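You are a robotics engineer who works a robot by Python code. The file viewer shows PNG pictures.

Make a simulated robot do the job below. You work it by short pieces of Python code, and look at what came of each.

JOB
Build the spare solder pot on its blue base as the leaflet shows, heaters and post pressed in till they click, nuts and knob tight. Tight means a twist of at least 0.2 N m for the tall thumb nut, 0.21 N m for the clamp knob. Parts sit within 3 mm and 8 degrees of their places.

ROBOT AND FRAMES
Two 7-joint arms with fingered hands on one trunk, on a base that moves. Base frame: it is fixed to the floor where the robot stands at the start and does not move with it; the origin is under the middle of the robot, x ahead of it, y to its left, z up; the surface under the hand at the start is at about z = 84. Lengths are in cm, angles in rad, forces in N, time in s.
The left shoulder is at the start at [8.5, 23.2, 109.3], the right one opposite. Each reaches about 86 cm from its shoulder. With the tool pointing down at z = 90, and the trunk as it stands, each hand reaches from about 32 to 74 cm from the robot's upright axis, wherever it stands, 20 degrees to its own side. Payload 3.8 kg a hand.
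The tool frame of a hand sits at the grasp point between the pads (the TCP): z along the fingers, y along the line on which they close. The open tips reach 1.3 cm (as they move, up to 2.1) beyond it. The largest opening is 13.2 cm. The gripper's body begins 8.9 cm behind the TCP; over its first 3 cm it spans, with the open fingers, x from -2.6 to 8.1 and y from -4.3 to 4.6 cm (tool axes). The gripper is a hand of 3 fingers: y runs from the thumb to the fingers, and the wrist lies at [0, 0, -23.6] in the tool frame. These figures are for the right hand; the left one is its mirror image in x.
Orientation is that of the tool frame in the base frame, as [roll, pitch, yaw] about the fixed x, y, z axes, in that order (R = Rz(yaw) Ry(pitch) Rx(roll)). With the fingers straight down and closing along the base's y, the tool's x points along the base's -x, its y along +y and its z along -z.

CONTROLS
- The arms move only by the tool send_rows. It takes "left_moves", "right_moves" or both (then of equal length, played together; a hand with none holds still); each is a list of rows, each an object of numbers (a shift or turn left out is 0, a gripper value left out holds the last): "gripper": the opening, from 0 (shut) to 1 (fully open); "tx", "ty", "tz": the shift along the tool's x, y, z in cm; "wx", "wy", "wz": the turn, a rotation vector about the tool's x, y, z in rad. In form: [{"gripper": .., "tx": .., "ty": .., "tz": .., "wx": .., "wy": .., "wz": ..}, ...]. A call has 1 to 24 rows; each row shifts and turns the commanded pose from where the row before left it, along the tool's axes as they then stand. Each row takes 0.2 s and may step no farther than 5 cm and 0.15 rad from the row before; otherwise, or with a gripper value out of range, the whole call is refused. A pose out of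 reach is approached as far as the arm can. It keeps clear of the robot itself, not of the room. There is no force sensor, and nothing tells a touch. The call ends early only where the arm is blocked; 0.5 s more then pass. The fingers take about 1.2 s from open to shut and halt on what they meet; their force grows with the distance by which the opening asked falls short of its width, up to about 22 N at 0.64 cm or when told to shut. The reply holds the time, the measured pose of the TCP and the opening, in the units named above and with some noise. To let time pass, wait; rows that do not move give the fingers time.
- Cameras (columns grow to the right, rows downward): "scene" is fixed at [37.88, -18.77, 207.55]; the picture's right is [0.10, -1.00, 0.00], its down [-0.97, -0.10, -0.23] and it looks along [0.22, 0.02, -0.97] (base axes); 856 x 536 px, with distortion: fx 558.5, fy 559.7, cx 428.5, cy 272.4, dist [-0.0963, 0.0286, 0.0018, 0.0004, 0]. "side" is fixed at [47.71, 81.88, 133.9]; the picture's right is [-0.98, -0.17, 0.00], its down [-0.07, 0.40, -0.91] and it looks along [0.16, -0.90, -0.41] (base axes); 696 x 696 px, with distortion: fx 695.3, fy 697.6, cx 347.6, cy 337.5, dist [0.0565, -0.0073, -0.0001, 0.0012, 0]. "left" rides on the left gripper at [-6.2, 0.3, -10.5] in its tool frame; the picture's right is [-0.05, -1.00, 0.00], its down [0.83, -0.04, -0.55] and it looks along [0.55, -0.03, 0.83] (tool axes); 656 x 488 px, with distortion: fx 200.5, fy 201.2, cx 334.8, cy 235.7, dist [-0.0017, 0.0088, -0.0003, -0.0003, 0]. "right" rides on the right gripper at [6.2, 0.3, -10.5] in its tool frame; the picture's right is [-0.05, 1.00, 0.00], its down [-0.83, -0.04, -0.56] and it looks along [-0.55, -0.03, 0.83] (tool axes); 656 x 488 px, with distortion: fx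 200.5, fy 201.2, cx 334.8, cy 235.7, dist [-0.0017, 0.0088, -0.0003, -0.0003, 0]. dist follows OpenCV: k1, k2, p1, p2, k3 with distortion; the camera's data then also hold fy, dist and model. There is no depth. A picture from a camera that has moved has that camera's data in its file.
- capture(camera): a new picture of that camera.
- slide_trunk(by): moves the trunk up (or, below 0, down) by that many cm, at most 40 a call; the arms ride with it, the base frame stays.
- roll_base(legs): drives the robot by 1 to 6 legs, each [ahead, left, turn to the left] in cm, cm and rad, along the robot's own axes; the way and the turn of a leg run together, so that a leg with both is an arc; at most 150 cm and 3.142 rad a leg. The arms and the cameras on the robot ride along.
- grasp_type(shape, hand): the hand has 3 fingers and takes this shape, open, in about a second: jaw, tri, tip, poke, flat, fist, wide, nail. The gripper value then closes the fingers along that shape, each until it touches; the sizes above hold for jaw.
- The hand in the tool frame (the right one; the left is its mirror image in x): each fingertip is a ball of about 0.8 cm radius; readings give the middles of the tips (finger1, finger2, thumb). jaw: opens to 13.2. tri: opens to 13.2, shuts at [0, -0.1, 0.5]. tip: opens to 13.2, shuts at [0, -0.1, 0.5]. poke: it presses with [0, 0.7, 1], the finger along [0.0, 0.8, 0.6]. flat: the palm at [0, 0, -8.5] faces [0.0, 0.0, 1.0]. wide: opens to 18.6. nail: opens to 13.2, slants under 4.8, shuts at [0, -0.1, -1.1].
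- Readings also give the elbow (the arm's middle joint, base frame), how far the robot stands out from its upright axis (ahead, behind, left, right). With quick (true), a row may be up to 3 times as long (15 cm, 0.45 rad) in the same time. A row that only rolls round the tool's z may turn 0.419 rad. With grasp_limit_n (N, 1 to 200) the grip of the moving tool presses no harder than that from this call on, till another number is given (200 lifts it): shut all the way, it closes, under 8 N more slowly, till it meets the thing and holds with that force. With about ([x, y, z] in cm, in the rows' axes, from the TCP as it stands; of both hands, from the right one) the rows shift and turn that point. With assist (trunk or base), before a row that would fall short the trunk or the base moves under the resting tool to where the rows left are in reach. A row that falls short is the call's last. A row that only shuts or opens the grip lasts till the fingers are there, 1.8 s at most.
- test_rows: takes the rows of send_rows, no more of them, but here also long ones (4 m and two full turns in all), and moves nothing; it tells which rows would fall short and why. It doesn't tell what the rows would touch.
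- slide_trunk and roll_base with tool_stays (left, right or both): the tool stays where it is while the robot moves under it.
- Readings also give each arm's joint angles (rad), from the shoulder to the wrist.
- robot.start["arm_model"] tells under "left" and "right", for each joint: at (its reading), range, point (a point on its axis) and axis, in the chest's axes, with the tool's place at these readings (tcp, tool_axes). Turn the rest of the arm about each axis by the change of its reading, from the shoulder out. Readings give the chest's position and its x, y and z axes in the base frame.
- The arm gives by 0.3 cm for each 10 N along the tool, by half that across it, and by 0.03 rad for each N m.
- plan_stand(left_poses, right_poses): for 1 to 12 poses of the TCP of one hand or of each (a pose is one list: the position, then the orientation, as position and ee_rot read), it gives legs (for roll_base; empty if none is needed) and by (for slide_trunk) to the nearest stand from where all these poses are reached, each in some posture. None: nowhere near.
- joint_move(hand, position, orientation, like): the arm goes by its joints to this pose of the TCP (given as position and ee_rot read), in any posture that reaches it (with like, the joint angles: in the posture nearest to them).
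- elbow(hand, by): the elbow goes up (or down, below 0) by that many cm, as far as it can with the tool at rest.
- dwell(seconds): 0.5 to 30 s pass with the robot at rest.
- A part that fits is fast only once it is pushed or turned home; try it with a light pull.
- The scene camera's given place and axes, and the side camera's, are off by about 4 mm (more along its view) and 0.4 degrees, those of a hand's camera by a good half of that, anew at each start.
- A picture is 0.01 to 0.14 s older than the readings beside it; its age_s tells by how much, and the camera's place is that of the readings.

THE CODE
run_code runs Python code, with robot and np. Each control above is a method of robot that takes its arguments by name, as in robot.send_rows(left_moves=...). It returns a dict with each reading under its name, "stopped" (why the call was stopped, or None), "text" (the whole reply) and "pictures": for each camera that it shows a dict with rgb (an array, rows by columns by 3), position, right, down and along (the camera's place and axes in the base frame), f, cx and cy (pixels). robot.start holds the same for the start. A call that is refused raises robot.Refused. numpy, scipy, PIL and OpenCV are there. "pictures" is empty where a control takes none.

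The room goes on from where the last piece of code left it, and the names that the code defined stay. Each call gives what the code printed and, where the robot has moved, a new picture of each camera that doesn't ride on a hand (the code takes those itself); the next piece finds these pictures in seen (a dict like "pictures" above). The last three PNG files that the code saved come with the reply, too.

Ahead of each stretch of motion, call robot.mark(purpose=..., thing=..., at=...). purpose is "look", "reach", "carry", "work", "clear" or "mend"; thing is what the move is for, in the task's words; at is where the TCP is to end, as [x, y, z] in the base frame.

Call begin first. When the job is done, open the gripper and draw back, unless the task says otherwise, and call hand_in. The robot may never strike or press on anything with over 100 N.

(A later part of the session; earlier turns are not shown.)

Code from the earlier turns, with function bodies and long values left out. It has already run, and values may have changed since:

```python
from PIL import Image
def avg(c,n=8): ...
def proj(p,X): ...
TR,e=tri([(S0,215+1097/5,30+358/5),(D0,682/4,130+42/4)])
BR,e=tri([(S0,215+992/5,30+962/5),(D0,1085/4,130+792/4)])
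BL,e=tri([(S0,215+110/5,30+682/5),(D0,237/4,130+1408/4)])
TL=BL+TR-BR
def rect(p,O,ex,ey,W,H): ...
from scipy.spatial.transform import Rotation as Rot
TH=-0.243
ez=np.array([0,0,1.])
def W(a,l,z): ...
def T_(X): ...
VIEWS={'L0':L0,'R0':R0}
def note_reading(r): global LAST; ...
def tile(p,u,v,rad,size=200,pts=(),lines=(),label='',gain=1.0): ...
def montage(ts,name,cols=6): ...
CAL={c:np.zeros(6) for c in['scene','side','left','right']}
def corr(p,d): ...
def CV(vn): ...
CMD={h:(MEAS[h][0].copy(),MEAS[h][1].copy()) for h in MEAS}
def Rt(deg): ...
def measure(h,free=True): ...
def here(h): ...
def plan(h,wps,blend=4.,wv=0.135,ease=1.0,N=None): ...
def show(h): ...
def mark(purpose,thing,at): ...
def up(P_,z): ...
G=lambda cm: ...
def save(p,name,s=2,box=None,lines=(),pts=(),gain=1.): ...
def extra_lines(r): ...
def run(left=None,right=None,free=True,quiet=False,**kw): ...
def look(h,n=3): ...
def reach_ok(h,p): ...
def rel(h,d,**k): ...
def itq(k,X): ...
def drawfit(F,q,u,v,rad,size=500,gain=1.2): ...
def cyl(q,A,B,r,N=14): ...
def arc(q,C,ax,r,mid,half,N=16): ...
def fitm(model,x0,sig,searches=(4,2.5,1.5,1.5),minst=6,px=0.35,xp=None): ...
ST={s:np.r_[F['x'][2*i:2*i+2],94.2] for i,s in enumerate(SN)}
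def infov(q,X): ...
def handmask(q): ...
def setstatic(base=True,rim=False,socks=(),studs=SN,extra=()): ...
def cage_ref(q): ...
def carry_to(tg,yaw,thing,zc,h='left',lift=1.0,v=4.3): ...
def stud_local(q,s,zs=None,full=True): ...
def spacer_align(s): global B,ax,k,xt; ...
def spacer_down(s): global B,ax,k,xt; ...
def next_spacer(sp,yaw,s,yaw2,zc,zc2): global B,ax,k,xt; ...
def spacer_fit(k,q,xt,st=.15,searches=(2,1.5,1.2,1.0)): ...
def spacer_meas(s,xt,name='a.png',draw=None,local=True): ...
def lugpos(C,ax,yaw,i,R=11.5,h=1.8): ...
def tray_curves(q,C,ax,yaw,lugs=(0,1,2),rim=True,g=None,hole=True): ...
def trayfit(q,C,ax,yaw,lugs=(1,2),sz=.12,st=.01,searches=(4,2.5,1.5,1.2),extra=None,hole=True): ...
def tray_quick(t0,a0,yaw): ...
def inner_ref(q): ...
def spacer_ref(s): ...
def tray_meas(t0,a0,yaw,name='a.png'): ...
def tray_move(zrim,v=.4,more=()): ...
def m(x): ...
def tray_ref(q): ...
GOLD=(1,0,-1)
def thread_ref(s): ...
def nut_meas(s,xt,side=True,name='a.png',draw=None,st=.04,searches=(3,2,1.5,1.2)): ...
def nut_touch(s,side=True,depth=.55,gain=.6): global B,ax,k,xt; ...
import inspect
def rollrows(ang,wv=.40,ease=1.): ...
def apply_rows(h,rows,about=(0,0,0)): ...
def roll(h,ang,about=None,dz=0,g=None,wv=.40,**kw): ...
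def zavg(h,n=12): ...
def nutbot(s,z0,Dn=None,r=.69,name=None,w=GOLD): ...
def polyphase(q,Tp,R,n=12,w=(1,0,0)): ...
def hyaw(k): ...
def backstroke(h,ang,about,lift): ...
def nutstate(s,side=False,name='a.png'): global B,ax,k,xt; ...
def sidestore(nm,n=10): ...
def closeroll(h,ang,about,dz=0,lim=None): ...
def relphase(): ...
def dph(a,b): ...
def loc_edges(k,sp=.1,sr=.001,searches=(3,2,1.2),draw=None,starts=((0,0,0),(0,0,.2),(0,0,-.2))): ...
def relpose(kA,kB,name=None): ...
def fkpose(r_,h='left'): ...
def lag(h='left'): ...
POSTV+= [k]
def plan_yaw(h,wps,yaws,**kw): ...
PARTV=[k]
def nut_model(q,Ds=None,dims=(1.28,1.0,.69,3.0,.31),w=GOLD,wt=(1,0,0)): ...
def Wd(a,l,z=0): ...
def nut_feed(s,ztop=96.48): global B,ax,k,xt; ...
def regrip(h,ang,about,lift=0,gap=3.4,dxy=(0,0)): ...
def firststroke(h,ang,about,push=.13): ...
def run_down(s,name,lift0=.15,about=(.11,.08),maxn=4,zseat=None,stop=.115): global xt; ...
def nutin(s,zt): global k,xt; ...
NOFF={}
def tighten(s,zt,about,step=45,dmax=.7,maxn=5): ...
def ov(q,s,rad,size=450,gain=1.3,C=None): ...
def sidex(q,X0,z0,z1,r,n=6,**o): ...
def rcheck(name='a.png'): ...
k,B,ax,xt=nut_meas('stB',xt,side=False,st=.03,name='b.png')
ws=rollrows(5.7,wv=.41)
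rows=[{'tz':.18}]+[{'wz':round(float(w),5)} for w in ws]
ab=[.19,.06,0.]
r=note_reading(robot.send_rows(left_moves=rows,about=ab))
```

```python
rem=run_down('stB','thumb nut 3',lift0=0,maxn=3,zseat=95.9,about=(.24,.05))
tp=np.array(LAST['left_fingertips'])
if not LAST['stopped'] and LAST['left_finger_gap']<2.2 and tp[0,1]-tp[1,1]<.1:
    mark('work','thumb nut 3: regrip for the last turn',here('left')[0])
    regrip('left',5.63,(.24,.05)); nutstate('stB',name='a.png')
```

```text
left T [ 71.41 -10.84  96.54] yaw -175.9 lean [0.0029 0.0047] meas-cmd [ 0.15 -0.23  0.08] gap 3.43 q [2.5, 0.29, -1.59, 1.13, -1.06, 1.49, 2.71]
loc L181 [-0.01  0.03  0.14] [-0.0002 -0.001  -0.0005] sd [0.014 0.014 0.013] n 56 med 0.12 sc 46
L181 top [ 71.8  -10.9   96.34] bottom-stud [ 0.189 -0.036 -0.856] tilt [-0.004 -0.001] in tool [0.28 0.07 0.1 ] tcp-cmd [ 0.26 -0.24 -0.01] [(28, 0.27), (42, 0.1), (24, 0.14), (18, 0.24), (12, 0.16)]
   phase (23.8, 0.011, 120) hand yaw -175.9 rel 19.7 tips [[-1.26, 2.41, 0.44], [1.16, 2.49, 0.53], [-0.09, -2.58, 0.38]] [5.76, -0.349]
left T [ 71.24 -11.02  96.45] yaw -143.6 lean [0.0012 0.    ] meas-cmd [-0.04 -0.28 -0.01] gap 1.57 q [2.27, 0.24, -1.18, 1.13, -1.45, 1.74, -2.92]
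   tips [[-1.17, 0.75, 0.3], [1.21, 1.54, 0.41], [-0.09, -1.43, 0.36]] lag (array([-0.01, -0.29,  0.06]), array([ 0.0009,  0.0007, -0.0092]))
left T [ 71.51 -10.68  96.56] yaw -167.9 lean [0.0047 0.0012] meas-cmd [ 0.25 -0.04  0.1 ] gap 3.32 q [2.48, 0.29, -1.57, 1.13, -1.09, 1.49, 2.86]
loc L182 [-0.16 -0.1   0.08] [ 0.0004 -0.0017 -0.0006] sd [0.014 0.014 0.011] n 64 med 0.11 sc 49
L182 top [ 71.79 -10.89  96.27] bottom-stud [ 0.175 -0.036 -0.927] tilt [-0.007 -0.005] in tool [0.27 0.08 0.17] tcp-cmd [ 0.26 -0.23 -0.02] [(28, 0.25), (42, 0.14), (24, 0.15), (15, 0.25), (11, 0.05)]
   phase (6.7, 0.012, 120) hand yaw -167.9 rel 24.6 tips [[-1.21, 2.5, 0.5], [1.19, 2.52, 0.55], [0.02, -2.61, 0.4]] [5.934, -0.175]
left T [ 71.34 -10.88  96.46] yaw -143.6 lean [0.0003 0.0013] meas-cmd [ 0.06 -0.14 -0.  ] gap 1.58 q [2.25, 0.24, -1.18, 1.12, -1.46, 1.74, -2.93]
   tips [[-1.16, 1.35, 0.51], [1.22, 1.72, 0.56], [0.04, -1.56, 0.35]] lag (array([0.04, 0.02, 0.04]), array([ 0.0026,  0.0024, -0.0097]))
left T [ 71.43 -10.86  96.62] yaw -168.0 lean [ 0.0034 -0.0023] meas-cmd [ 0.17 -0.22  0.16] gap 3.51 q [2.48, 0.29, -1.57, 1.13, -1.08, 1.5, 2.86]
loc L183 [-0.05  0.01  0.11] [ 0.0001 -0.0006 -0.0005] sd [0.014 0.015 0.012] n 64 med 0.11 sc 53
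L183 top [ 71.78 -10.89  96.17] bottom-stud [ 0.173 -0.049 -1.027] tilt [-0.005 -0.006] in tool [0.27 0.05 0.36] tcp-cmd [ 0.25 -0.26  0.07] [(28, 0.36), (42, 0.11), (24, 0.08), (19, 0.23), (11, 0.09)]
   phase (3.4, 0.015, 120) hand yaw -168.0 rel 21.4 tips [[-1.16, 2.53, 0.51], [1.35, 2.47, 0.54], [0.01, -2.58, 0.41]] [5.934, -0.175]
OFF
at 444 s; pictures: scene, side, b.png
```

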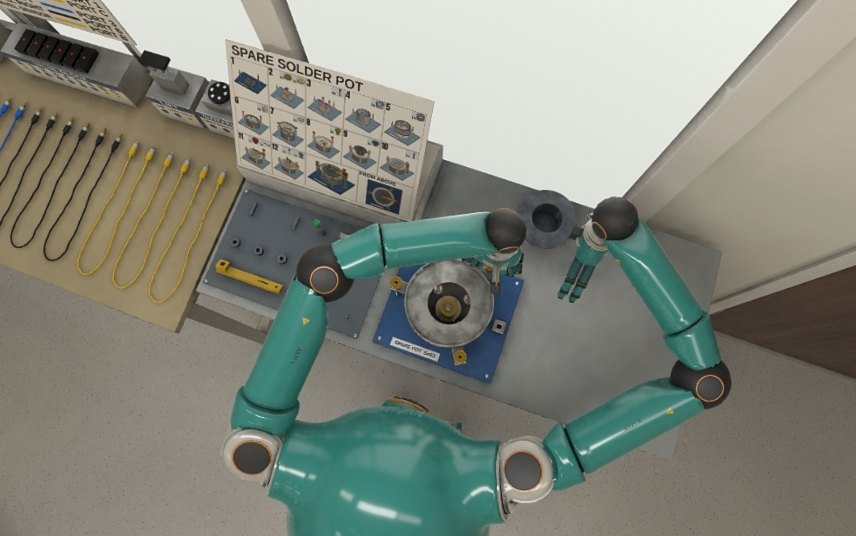

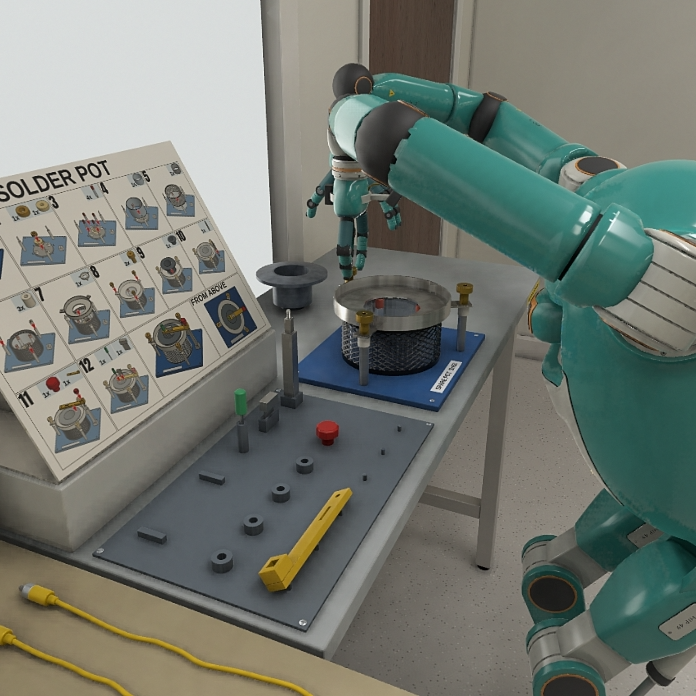

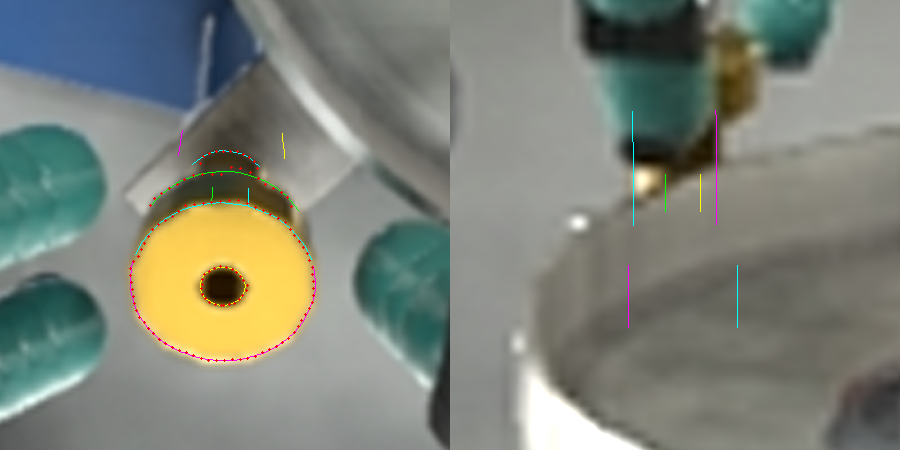

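```python
mark('work','thumb nut 3: screw down',here('left')[0]-[0,0,.06])
ws=rollrows(5.8,wv=.41); mv=[{'tx':.1,'tz':.06}]; rl=[{'wz':round(float(w),5)} for w in ws]; ab=[.11,.05,0.]
r=note_reading(robot.send_rows(left_moves=mv+[{'gripper':0.}]+rl,about=ab,grasp_limit_n=22)); apply_rows('left',mv+rl,ab); print(extra_lines(r)); measure('left',False); show('left')
tp=np.array(LAST['left_fingertips']); print(tp.tolist(),lag())
if not LAST['stopped'] and tp[0,1]-tp[1,1]<.1:
    mark('work','thumb nut 3: regrip for the last turn',here('left')[0])
    regrip('left',5.75,(.11,.05)); xt=(np.array([.18,.05,.35]),xt[1]); nutstate('stB',name='a.png')
```

```text
[]
left T [ 71.49 -10.81  96.39] yaw -140.3 lean [0.0028 0.0031] meas-cmd [ 0.14 -0.13 -0.01] gap 1.78 q [2.26, 0.24, -1.18, 1.12, -1.46, 1.74, -2.87]
[[-1.15, 1.37, 0.39], [1.14, 1.55, 0.5], [0.01, -1.71, 0.29]] (array([ 0.12, -0.08,  0.14]), array([ 0.0049, -0.0006, -0.0014]))
left T [ 71.55 -10.77  96.5 ] yaw -170.7 lean [0.0046 0.0031] meas-cmd [ 0.2  -0.16  0.1 ] gap 3.42 q [2.5, 0.29, -1.58, 1.12, -1.07, 1.5, 2.8]
loc L184 [-0.17 -0.03  0.11] [-0.0001 -0.0007 -0.0006] sd [0.013 0.015 0.011] n 61 med 0.11 sc 49
L184 top [ 71.79 -10.9   96.08] bottom-stud [ 0.179 -0.06  -1.119] tilt [-0.005 -0.008] in tool [ 0.17 -0.01  0.32] tcp-cmd [ 0.27 -0.32 -0.  ] [(28, 0.3), (42, 0.13), (24, 0.17), (16, 0.2), (11, 0.16)]
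   phase (12.3, 0.018, 120) hand yaw -170.7 rel 3.0 tips [[-1.23, 2.51, 0.54], [1.12, 2.5, 0.51], [0.08, -2.68, 0.36]] [5.76, -0.698]
at 454 s; pictures: scene, side, a.png
```

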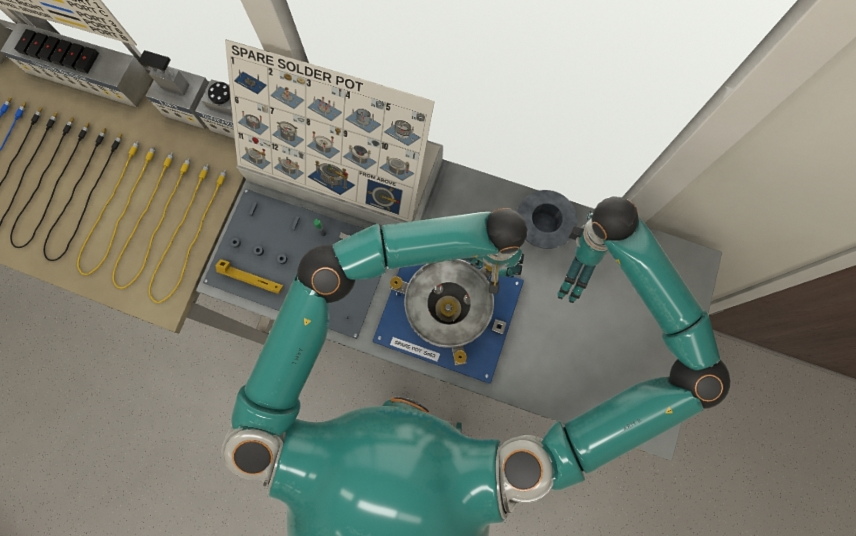

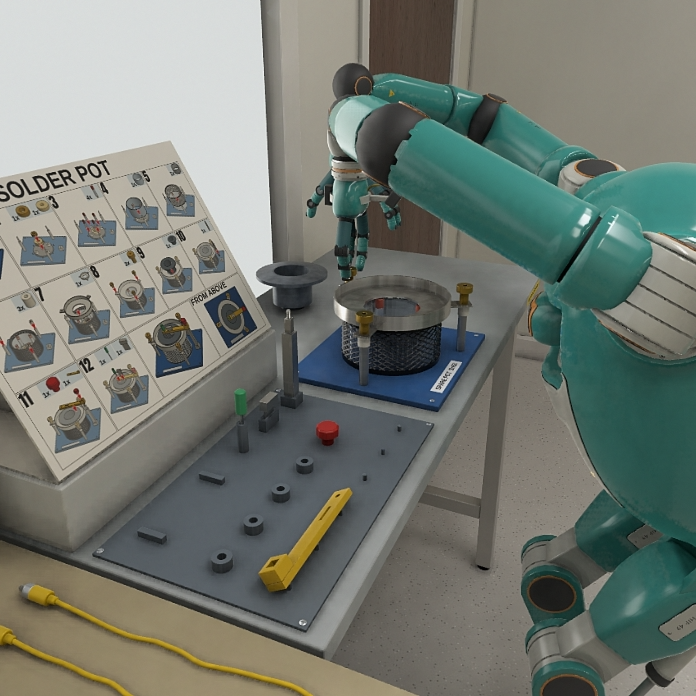

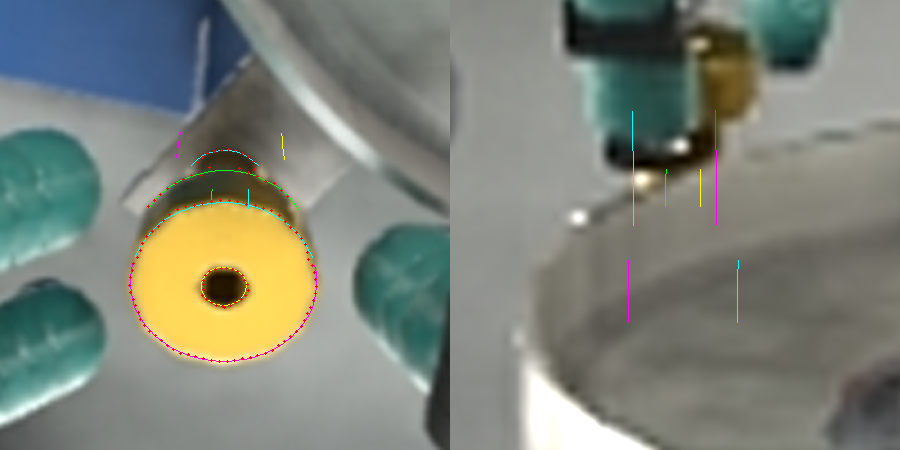

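```python
w0,d0,im=nutin('stB',96.23)
mark('work','thumb nut 3: seat and tighten',here('left')[0]-[0,0,.05])
closeroll('left',np.radians(195),(.1,.04),dz=.04,lim=200); w1,d1,im=nutin('stB',96.19); print(lag())
if d1<.7: tighten('stB',96.18,(.1,.04),step=40,maxn=3,dmax=.6); print(lag())
```

```text
loc L185 [-0.17 -0.03  0.11] [-0.0001 -0.0007 -0.0006] sd [0.013 0.015 0.011] n 61 med 0.12 sc 49
   L185 hole [ 71.71 -10.9   96.23] in tool [ 0.09 -0.01  0.17] phase (12.2, 0.017, 120) yaw -170.7 rel 2.9 fingers 0.01 tcp-cmd [ 0.27 -0.32 -0.  ]
left T [ 71.72 -10.86  96.31] yaw -5.9 lean [-0.002  -0.0018] meas-cmd [ 0.16 -0.17 -0.05] gap 1.79 q [2.33, 0.26, -1.28, 1.1, -1.36, 1.68, -0.55]
loc L186 [0.1  0.04 0.11] [ 0.0005 -0.0008  0.0009] sd [0.022 0.024 0.015] n 85 med 0.26 sc 53
   L186 hole [ 71.63 -10.95  96.19] in tool [ 0.   -0.    0.05] phase (9.7, 0.017, 75) yaw -5.9 rel 15.6 fingers -0.14 tcp-cmd [ 0.07 -0.26 -0.12]
(array([ 0.14, -0.28,  0.05]), array([ 0.0036,  0.0034, -0.0044]))
left T [ 71.66 -10.86  96.38] yaw -45.8 lean [-0.0013  0.0007] meas-cmd [ 0.16 -0.13  0.02] gap 1.77 q [2.31, 0.25, -1.24, 1.11, -1.39, 1.71, -1.24]
loc L187 [ 0.03 -0.08  0.09] [-0.0001  0.0002  0.0018] sd [0.02  0.024 0.013] n 118 med 0.4 sc 68
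   L187 hole [ 71.66 -10.92  96.18] in tool [-0.03  0.    0.08] phase (7.1, 0.009, 69) yaw -45.9 rel 23.0 fingers 0.06 tcp-cmd [ 0.14 -0.16 -0.1 ]
left T [ 71.46 -10.67  96.38] yaw -85.5 lean [-0.0005  0.0014] meas-cmd [0.03 0.07 0.02] gap 1.75 q [2.29, 0.25, -1.21, 1.12, -1.42, 1.73, -1.92]
loc L188 [-0.12 -0.12  0.05] [ 0.0005 -0.0014  0.0016] sd [0.018 0.021 0.012] n 91 med 0.21 sc 61
   L188 hole [ 71.69 -10.93  96.18] in tool [-0.2   0.07  0.09] phase (11.0, 0.019, 65) yaw -85.6 rel 6.6 fingers 0.27 tcp-cmd [ 0.18  0.01 -0.09]
left T [ 71.79 -10.39  96.33] yaw -120.4 lean [0.0069 0.011 ] meas-cmd [ 0.42  0.31 -0.03] gap 1.43 q [2.28, 0.25, -1.19, 1.12, -1.45, 1.74, -2.53]
loc L189 [-0.09 -0.02  0.04] [ 0.0012 -0.0011  0.001 ] sd [0.014 0.015 0.011] n 93 med 0.14 sc 72
   L189 hole [ 71.7  -10.94  96.18] in tool [-0.52  0.09  0.1 ] phase (9.0, 0.014, 52) yaw -120.5 rel 9.5 fingers 1.15 tcp-cmd [ 0.51  0.26 -0.08]
(array([0.4 , 0.21, 0.11]), array([ 0.012 , -0.0051,  0.0057]))
at 461 s; pictures: scene, side, a.png
```

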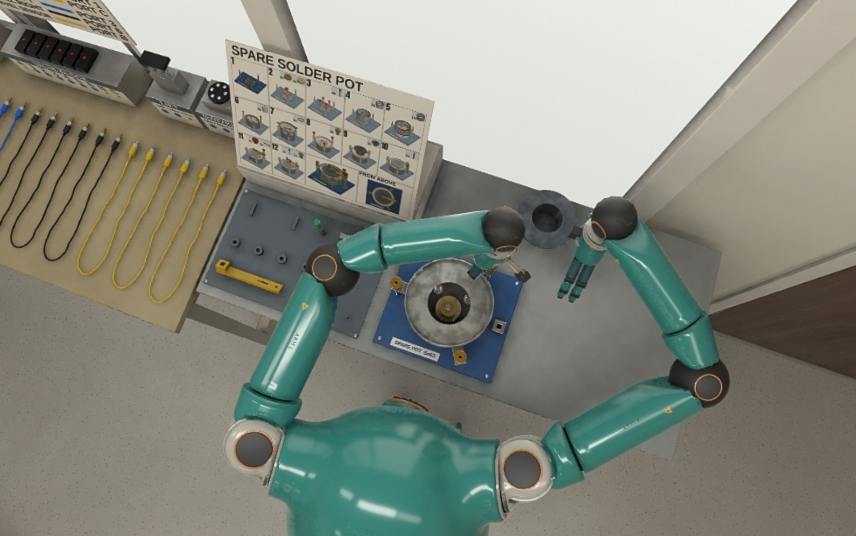

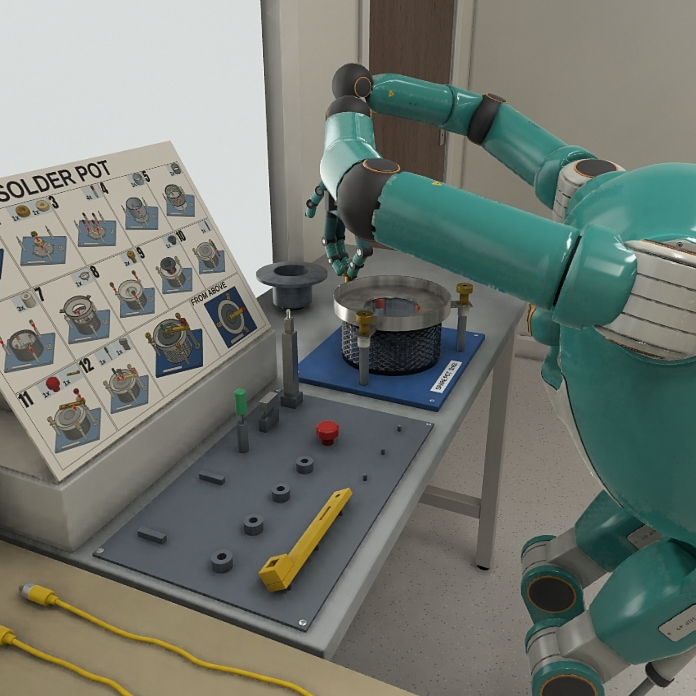

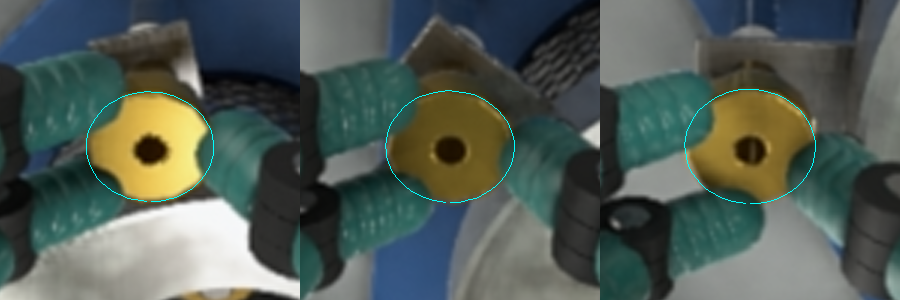

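```python
Sn=corr(avg('scene',8),CAL['scene']); Dn=sidestore('cr')
setstatic(True,False,[],['stB'],[]); kr,qr=look('right',8); qr=loc_edges(kr)
CRV=[Sn,qr,CV('L150'),Dn]
C0=W(87.3,-19.3,91.)
montage([tile(v,*proj(v,C0-[0,0,2]),r_,450,gain=g_) for v,r_,g_ in zip(CRV,(45,75,50,50),(1.3,1.8,1.2,1.3))],'a.png',2)
P0=W(69.1,14.9,91.5)
PV=[CV(POSTV[1]),CV(POSTV[2]),Dn,Sn]
montage([tile(v,*proj(v,P0),r_,520,gain=g_) for v,r_,g_ in zip(PV,(150,85,60,25),(1.1,1.2,1.3,1.3))],'b.png',2); print(POSTV,PARTV)
```

```text
loc R190 [ 0.03 -0.06  0.  ] [ 0.0002  0.0001 -0.0002] sd [0.038 0.075 0.098] n 21 med 0.25 sc 15
['L119', 'L120', 'L147'] ['L148', 'L170', 'L171']
at 461 s; pictures: a.png, b.png
```

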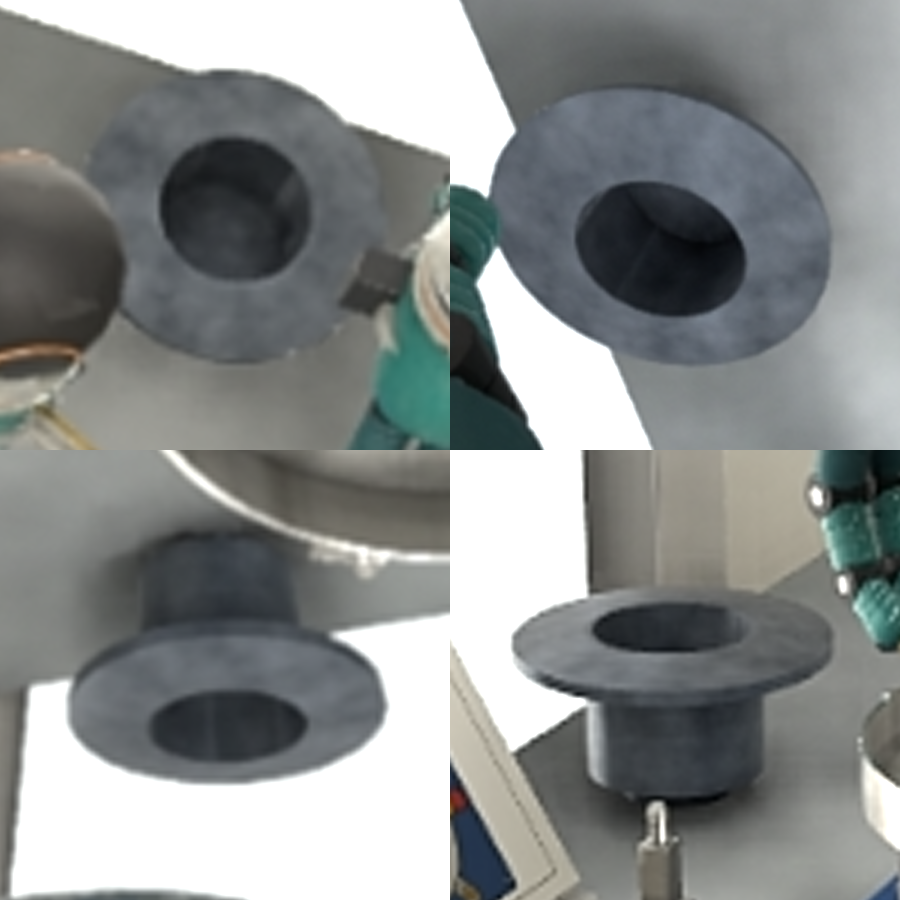

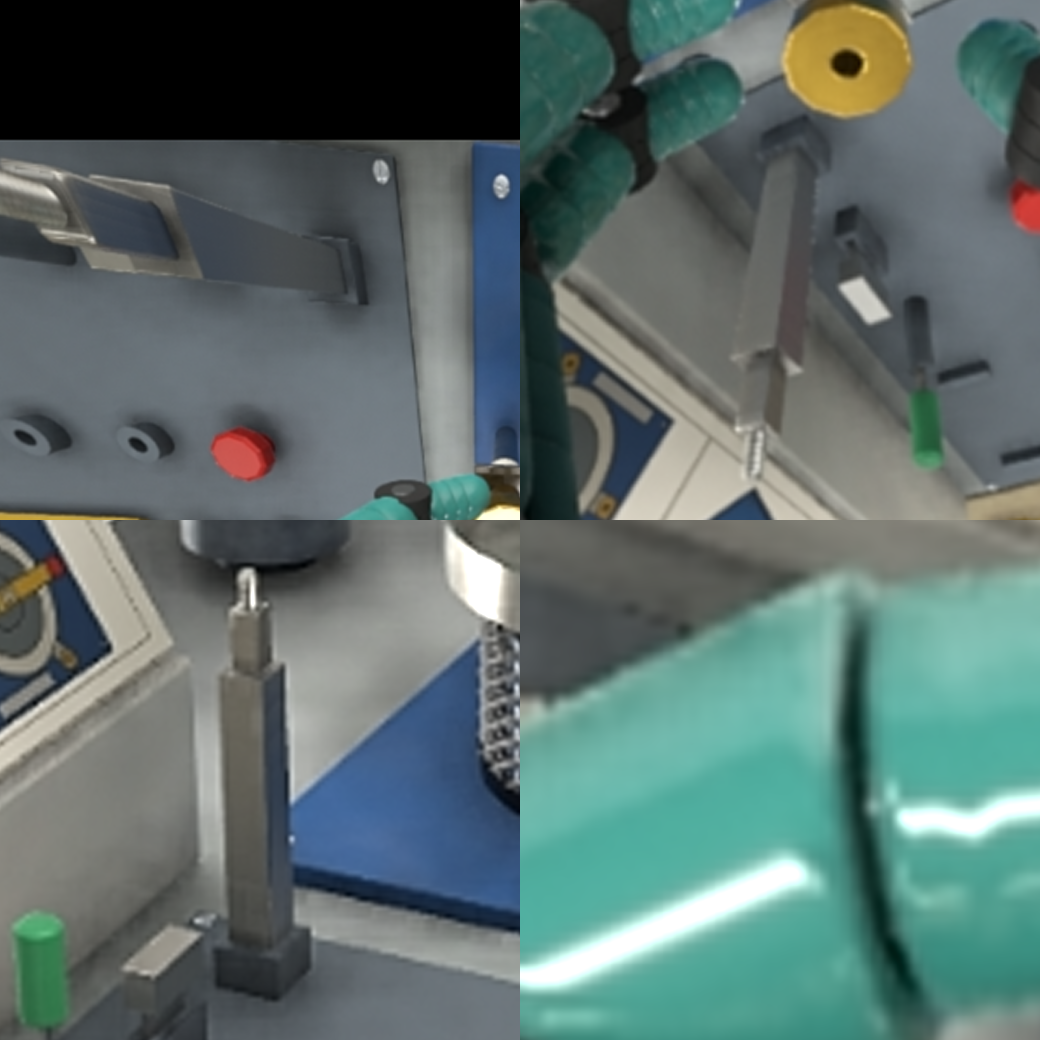

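```python
def cru_curves(q,C,ax,Rf,rb,tf,ro,hb,full=True):
    c=[(q,arc(q,C,ax,Rf,np.pi,1.5,40),dict(minst=3)),(q,arc(q,C,ax,rb,0,np.pi,50),dict(minst=3))]
    v=q['position']-C; el_=abs(v@ax)/np.linalg.norm(v)
    c+=[(q,arc(q,C+tf*ax,ax,Rf,0,1.3,30),dict(minst=3,search=2))]
    if el_<.65 and full: c+=[(q,l,dict(minst=3)) for l in cyl(q,C+3.6*ax,C+(hb-.4)*ax,ro,6)]+[(q,arc(q,C+hb*ax,ax,ro,0,1.2,16),dict(minst=3,search=2))]
    return c
def m(x): return sum([cru_curves(q,x[:3],-ez,*x[3:]) for q in CRV],[])
F=fitm(m,np.r_[C0,6.55,3.3,.5,3.8,6.0],[.5,.5,.5,.3,.3,.3,.3,.6],searches=(5,3,2,1.5)); x=F['x']; print(np.round(T_(x[:3]),2),np.round(x[3:],2),np.round(F['sd'],2),F['rms']); CRX=x
montage([drawfit(F,v,*proj(v,C0-[0,0,2]),r_,450,gain=g_) for v,r_,g_ in zip(CRV,(45,75,50,50),(1.3,1.8,1.2,1.3))],'a.png',2)
import glob; print(glob.glob('*.png'))
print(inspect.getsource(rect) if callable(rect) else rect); print(TL,TR,BR,BL)
```

```text
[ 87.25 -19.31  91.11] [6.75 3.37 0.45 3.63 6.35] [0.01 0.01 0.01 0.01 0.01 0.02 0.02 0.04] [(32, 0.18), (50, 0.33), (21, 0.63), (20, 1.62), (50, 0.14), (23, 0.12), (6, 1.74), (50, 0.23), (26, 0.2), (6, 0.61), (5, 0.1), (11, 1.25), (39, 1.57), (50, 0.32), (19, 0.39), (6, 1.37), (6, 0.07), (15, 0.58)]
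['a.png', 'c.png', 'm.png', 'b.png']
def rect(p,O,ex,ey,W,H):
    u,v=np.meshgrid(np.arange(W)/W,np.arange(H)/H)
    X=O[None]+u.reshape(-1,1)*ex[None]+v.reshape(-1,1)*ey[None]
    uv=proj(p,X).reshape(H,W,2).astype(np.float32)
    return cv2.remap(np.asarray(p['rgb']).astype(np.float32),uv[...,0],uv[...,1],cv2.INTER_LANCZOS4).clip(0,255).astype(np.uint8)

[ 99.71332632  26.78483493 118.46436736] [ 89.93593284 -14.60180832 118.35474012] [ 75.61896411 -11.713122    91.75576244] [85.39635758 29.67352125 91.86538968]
at 461 s; pictures: a.png
```

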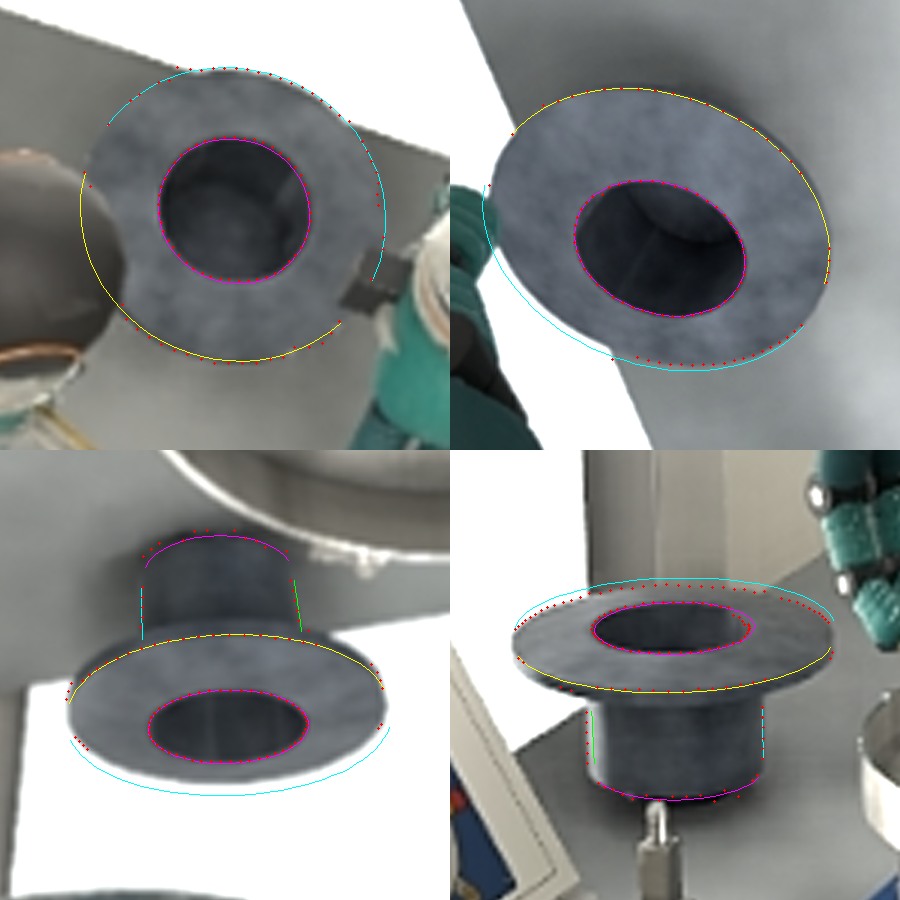

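```python
def cru_curves(q,C,ax,Rf,rb,df,tf,ro,hb,full=True):
    c=[(q,arc(q,C+df*ax,ax,Rf,np.pi,1.5,40),dict(minst=3)),(q,arc(q,C,ax,rb,0,np.pi,50),dict(minst=3))]
    v=q['position']-C; el_=abs(v@ax)/np.linalg.norm(v)
    c+=[(q,arc(q,C+(df+tf)*ax,ax,Rf,0,1.3,30),dict(minst=3,search=2))]
    if el_<.65 and full: c+=[(q,l,dict(minst=3)) for l in cyl(q,C+3.9*ax,C+(hb-.4)*ax,ro,6)]+[(q,arc(q,C+hb*ax,ax,ro,0,1.2,16),dict(minst=3,search=2))]
    return c
def m(x): return sum([cru_curves(q,x[:3],-ez,*x[3:]) for q in CRV],[])
F=fitm(m,np.r_[CRX[:3],6.75,3.37,.5,.5,3.75,6.4],[.5,.5,.5,.3,.3,.3,.3,.3,.6],searches=(2.5,2,1.5,1.2)); x=F['x']; print(np.round(T_(x[:3]),2),np.round(x[3:],2),np.round(F['sd'],2),F['rms']); CRX=x
montage([drawfit(F,v,*proj(v,C0-[0,0,2]),r_,450,gain=g_) for v,r_,g_ in zip(CRV,(45,75,50,50),(1.3,1.8,1.2,1.3))],'a.png',2)
# best stored view of the leaflet's lower rows
ex_,ey_=TR-TL,BL-TL
def bestview(u,v):
    X=TL+u*ex_+v*ey_; best=[]
    for kk in VIEWS:
        try: q=CV(kk)
        except Exception: continue
        Xs=np.array([X+a*ex_*.09+b*ey_*.12 for a in(-1,0,1) for b in(-1,0,1)])
        if not infov(q,Xs).all(): continue
        uv=proj(q,Xs).round().astype(int)
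        if kk[0] in 'LR' and handmask(q)[uv[:,1],uv[:,0]].sum()>0: continue
        J=np.c_[proj(q,X+ex_/np.linalg.norm(ex_))-proj(q,X),proj(q,X+ey_/np.linalg.norm(ey_))-proj(q,X)]
        best.append((round(float(np.linalg.svd(J)[1].min()),1),kk))
    return sorted(best)[::-1][:3]
cells={'9':(.7,.55),'10':(.9,.55),'11':(.1,.85),'12':(.3,.85),'done':(.55,.85),'above':(.85,.85)}
BV={n:bestview(*c) for n,c in cells.items()}; print(BV)
```

```text
[ 87.27 -19.3   91.11] [6.8  3.37 0.44 0.55 3.64 6.42] [0.01 0.01 0.01 0.01 0.01 0.02 0.02 0.02 0.04] [(35, 0.37), (50, 0.26), (21, 0.29), (35, 0.12), (50, 0.1), (25, 0.19), (40, 0.26), (50, 0.26), (30, 0.28), (6, 0.63), (6, 0.12), (10, 0.98), (40, 0.36), (48, 0.27), (30, 0.14), (6, 1.24), (6, 0.1), (13, 0.56)]
Traceback (most recent call last):
  File "code154", line 25, in <module>
    BV={n:bestview(*c) for n,c in cells.items()}; print(BV)
          ~~~~~~~~^^^^
  File "code154", line 20, in bestview
    if kk[0] in 'LR' and handmask(q)[uv[:,1],uv[:,0]].sum()>0: continue
                         ~~~~~~~~~~~^^^^^^^^^^^^^^^^^
IndexError: index 660 is out of bounds for axis 1 with size 656
at 461 s; pictures: a.png
```

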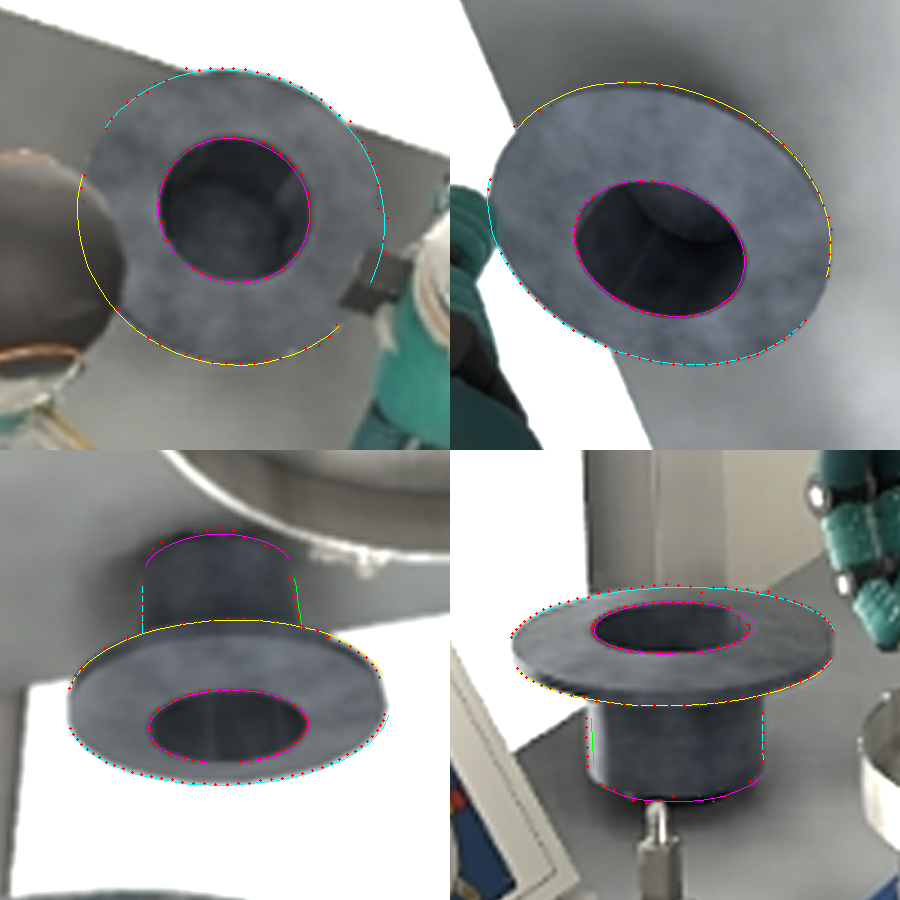

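```python
def inpic(q,X,m=3):
    uv=proj(q,X); H_,W_=q['rgb'].shape[:2]
    return infov(q,X)&(uv[:,0]>m)&(uv[:,0]<W_-m-1)&(uv[:,1]>m)&(uv[:,1]<H_-m-1)
HM={}
def bestview(u,v):
    X=TL+u*ex_+v*ey_; best=[]
    for kk in VIEWS:
        if not kk[1:].isdigit() or kk[0] not in 'LR': continue
        q=CV(kk); Xs=np.array([X+a*ex_*.08+b*ey_*.11 for a in(-1,0,1) for b in(-1,0,1)])
        if not inpic(q,Xs).all(): continue
        uv=proj(q,Xs).round().astype(int)
        if kk not in HM: HM[kk]=handmask(q)
        if HM[kk][uv[:,1],uv[:,0]].sum()>0: continue
        J=np.c_[proj(q,X+ex_/np.linalg.norm(ex_))-proj(q,X),proj(q,X+ey_/np.linalg.norm(ey_))-proj(q,X)]
        best.append((round(float(np.linalg.svd(J)[1].min()),1),kk))
    return sorted(best)[::-1][:3]
full=rect(Dn,TL,ex_,ey_,1200,850); Image.fromarray(full).save('a.png')
cells={'9':(.7,.58),'10':(.9,.58),'11':(.1,.85),'12':(.3,.85),'done':(.55,.85),'above':(.85,.85)}
BV={n:bestview(*c) for n,c in cells.items()}; print(BV)
ims=[]
for n,(u,v) in cells.items():
    q=CV(BV[n][0][1]) if BV[n] else Dn
    ims.append(Image.fromarray(rect(q,TL+(u-.14)*ex_+(v-.17)*ey_,ex_*.28,ey_*.34,480,412)))
montage(ims,'b.png',3)
```

```text
{'9': [(4.0, 'R1')], '10': [(4.3, 'R1')], '11': [(2.8, 'R0')], '12': [(7.0, 'L123'), (6.9, 'L135'), (6.9, 'L122')], 'done': [(5.8, 'L156'), (3.2, 'R1')], 'above': [(8.4, 'L130'), (8.4, 'L126'), (8.4, 'L125')]}
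at 461 s; pictures: a.png, b.png
```

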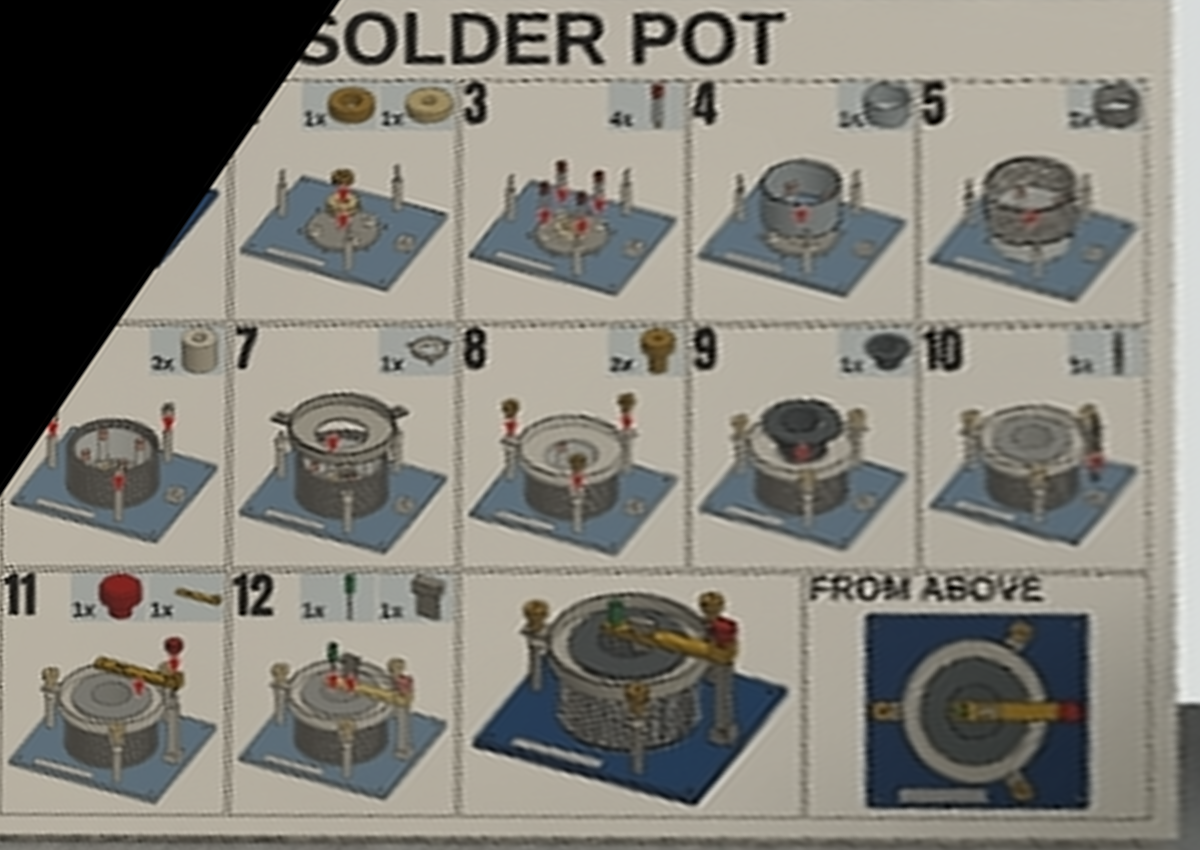

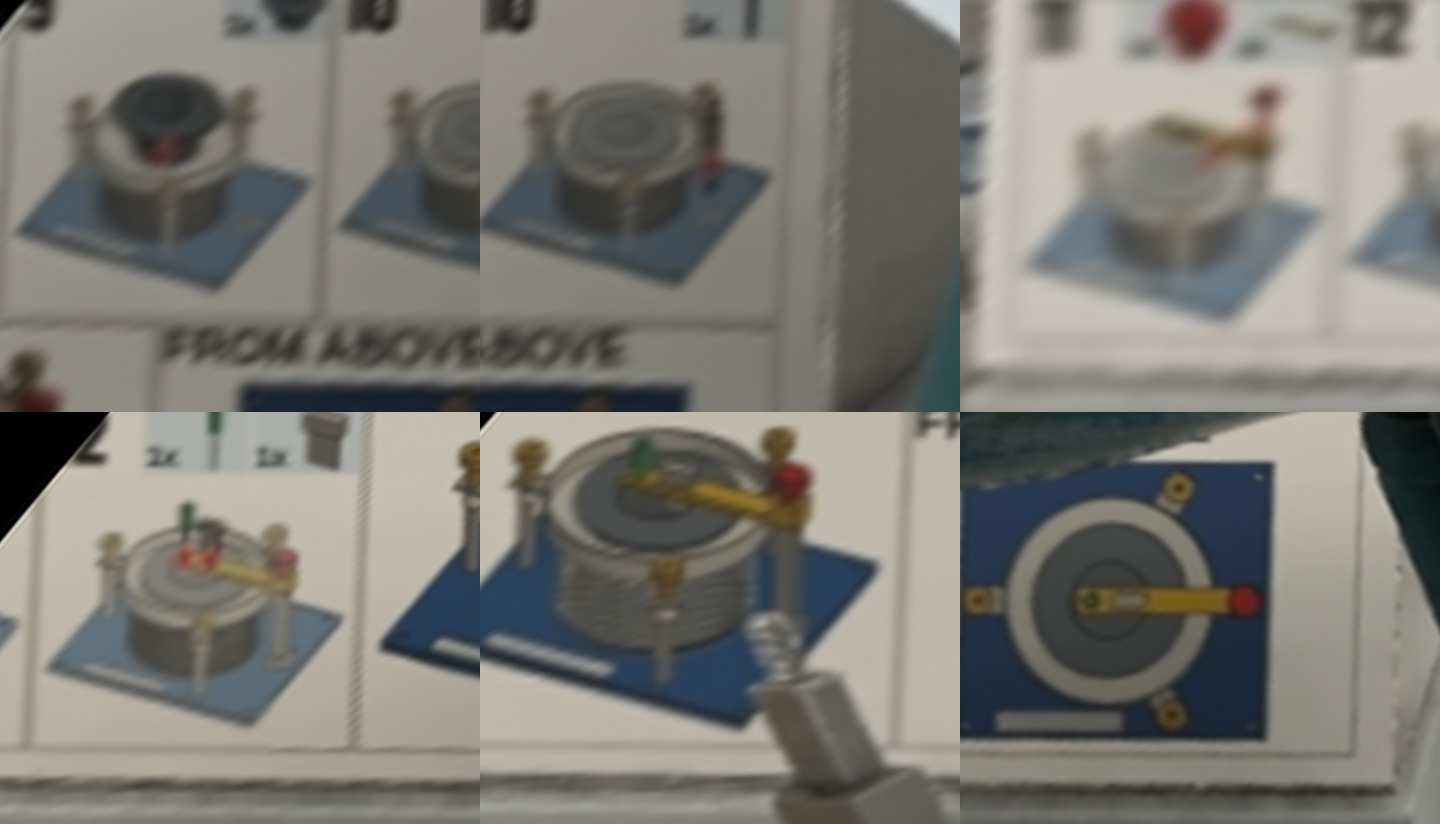

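```python
def box_curves(q,O,R,lo,hi,n=8,trim=.12,which=None,**o):
    """visible edges of a box; O origin, R axes as columns, lo/hi corners. which: set of edge axes to use"""
    lo=np.array(lo,float); hi=np.array(hi,float); cam=R.T@(q['position']-O); out=[]
    for ax_ in range(3):
        j,k_=[i for i in range(3) if i!=ax_]
        for sj in(0,1):
            for sk in(0,1):
                key=(ax_,sj,sk)
                if which is not None and key not in which: continue
                p=np.zeros(3); p[j]=(lo,hi)[sj][j]; p[k_]=(lo,hi)[sk][k_]
                vj=(cam[j]-p[j])*(2*sj-1)>0; vk=(cam[k_]-p[k_])*(2*sk-1)>0
                if which is None and not(vj or vk): continue
                L=hi[ax_]-lo[ax_]; t=np.linspace(lo[ax_]+min(trim,.3)*min(L,2),hi[ax_]-min(trim,.3)*min(L,2),n)
                X=np.tile(p,(n,1)); X[:,ax_]=t; out.append((q,O+X@R.T,dict(o),key))
    return out
def Ryaw(deg,tilt=(0,0)):
    return Rot.from_rotvec([-tilt[1],tilt[0],0]).as_matrix()@Rot.from_euler('z',TH+np.radians(deg)).as_matrix()
def boxmodel(views,parts,x0):
    """parts(x)-> list of (O,R,lo,hi,filter,opts); edge sets are fixed at x0"""
    sets=[[[c[3] for c in box_curves(q,O,R,lo,hi) if flt(c[3]) and inpic(q,c[1]).sum()>=3] for (O,R,lo,hi,flt,o) in parts(np.array(x0,float))] for q in views]
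    def m(x):
        c=[]; ps=parts(x)
        for q,S_ in zip(views,sets):
            for (O,R,lo,hi,flt,o),wh in zip(ps,S_): c+=[e[:3] for e in box_curves(q,O,R,lo,hi,which=set(wh),**o)]
        return c
    return m
notbot=lambda e: e[0]==2 or e[2]==1
def post_parts(x):
    O=np.r_[x[:2],0]; R=Ryaw(x[2]); s1,z1,s2,z2,sh,zh=x[3:9]
    return [(O,R,(-s1,-s1,zh+.8),(s1,s1,z1),lambda e:e[0]==2,dict(n=16,minst=3)),(O,R,(-s1,-s1,zh),(s1,s1,z1),lambda e:e[0]!=2 and e[2]==1,dict(n=6,minst=4)),(O,R,(-s2,-s2,z1),(s2,s2,z2),notbot,dict(n=6,minst=4)),(O,R,(-sh,-sh,84.3),(sh,sh,zh),lambda e:True,dict(n=6,minst=3,wt=.7))]
PV=[CV('L120'),CV('L147'),Dn,CV('L156')]
x0=np.r_[P0[:2],0,.9,95.3,.55,97.35,1.3,85.8]
F=fitm(boxmodel(PV,post_parts,x0),x0,[.3,.3,3,.15,.5,.1,.5,.2,.4],searches=(4,3,2,1.5,1.2)); x=F['x']; PX=x; print(np.round(T_(np.r_[x[:2],0]),2),np.round(x[2:],3),np.round(F['sd'],3))
montage([drawfit(F,v,*proj(v,W(69.1,14.9,z_)),r_,520,gain=g_) for v,r_,g_,z_ in zip(PV,(150,85,60,60),(1.1,1.2,1.3,1.3),(93,91.5,91.5,93))],'a.png',2)
```

```text
[69.2  15.03  0.  ] [-0.394  0.785 95.486  0.468 97.548  1.168 85.846] [0.003 0.005 0.211 0.002 0.01  0.003 0.008 0.008 0.024]
at 461 s; pictures: a.png
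```

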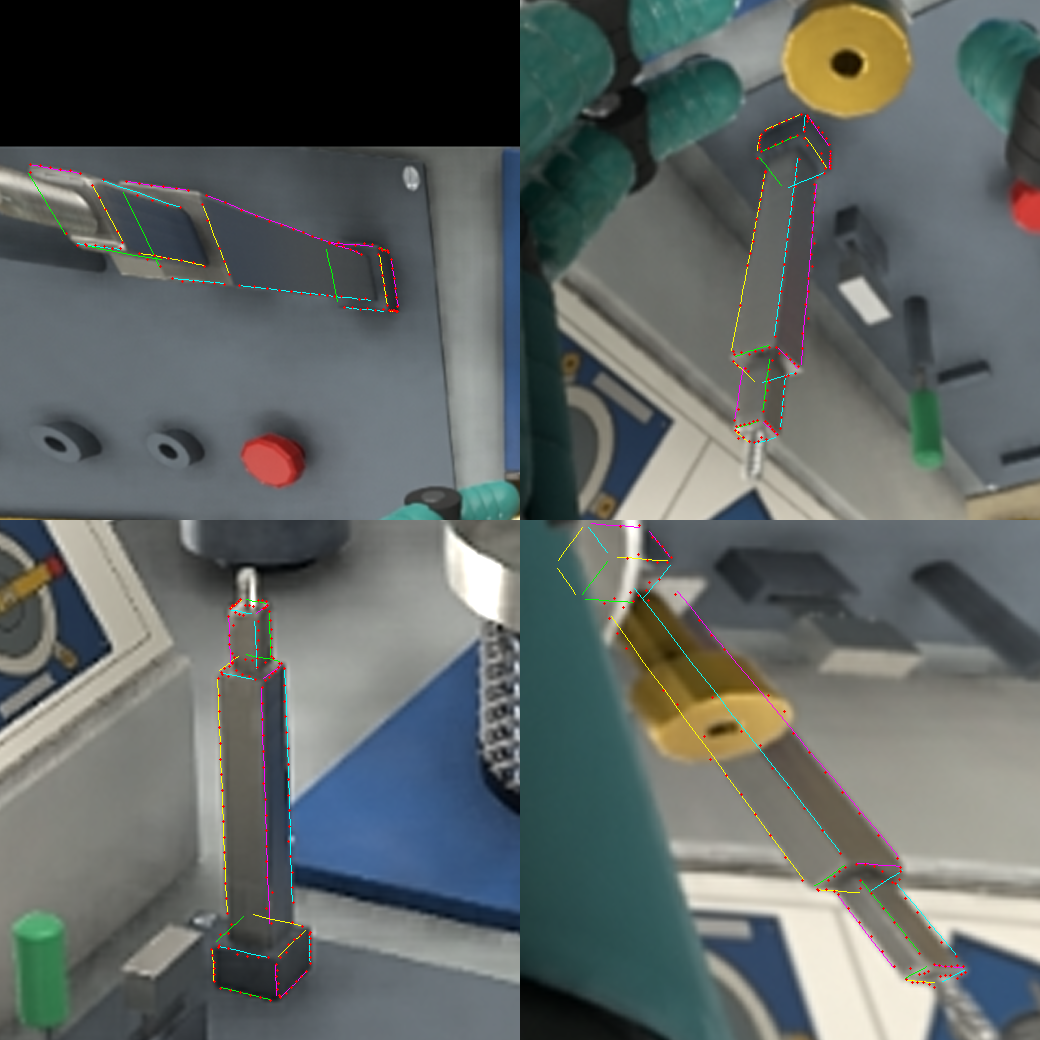

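```python
mark('clear','thumb nut 3',here('left')[0]+[0,0,5])
rows=[{'tz':-.15,'gripper':G(3.3)},{'gripper':G(3.3)}]
r=note_reading(robot.send_rows(left_moves=rows)); apply_rows('left',rows); measure('left',True); show('left')
nutin('stB',96.18)
POST=W(69.2,15.03,95.49)
tg=up(POST,102.)-Rt(-90)@np.array([0,.1,0])
pl=plan('left',[dict(d=(0,0,5),v=2.2,b=3),dict(p=up(tg,102.5)-Wd(0,5),R=Rt(-90),v=4.3,b=3,g=G(4.4)),dict(p=tg,v=2.5)])
mark('reach','post',tg)
if reach_ok('left',pl): run(pl)
CRC=CRX[:3].copy()
tg=up(CRC,94.5); pr=plan('right',[dict(p=up(tg,97),R=Rt(90),v=3,b=2),dict(p=tg,v=1.5)])
mark('reach','crucible',tg)
if reach_ok('right',pr):
    run(right=pr); kr,qr=look('right',5)
    F=fitm(lambda x:cru_curves(qr,x,-ez,*CRX[3:]),CRC,[.3,.3,.1],searches=(5,3,1.5)); print(np.round(T_(F['x']),2),F['rms'],np.round(itq(kr,F['x']),2)); CRN=F['x']
    save(qr,'a.png',1.6,lines=[proj(c[0],c[1]) for c in F['cur']]); print(LAST['right_fingertips'])
```

```text
left T [ 71.6  -11.03  96.74] yaw -121.2 lean [0.0022 0.0058] meas-cmd [ 0.23 -0.33  0.23] gap 3.5 q [2.28, 0.24, -1.19, 1.11, -1.44, 1.74, -2.54]
loc L191 [0.08 0.09 0.01] [-0.0001  0.     -0.0002] sd [0.028 0.047 0.061] n 37 med 0.29 sc 26
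   L191 hole [ 71.71 -10.79  96.18] in tool [0.18 0.05 0.6 ] phase (8.7, 0.014, 103) yaw -121.1 rel 9.8 fingers 0.04 tcp-cmd [ 0.2  -0.22  0.27]
left T [ 69.19  15.14 101.96] yaw -89.9 lean [ 0.0026 -0.0052] meas-cmd [ 0.32 -0.22  0.19] gap 4.35 q [2.18, 0.97, -1.17, 1.61, -1.29, 1.81, -2.2]
right T [ 87.2  -19.19  94.33] yaw 90.3 lean [-0.0001  0.0032] meas-cmd [0.03 0.09 0.03] gap 15.63 q [1.98, 1.17, -1.24, 1.33, -1.44, 1.7, 0.86]
[ 87.25 -19.32  91.16] [(40, 0.08), (48, 0.08), (20, 0.52)] [ 0.14 -0.05  3.17]
[[1.24, 8.55, -0.23], [-1.19, 8.57, -0.24], [0.01, -8.77, -0.3]]
at 467 s; pictures: scene, side, a.png
```

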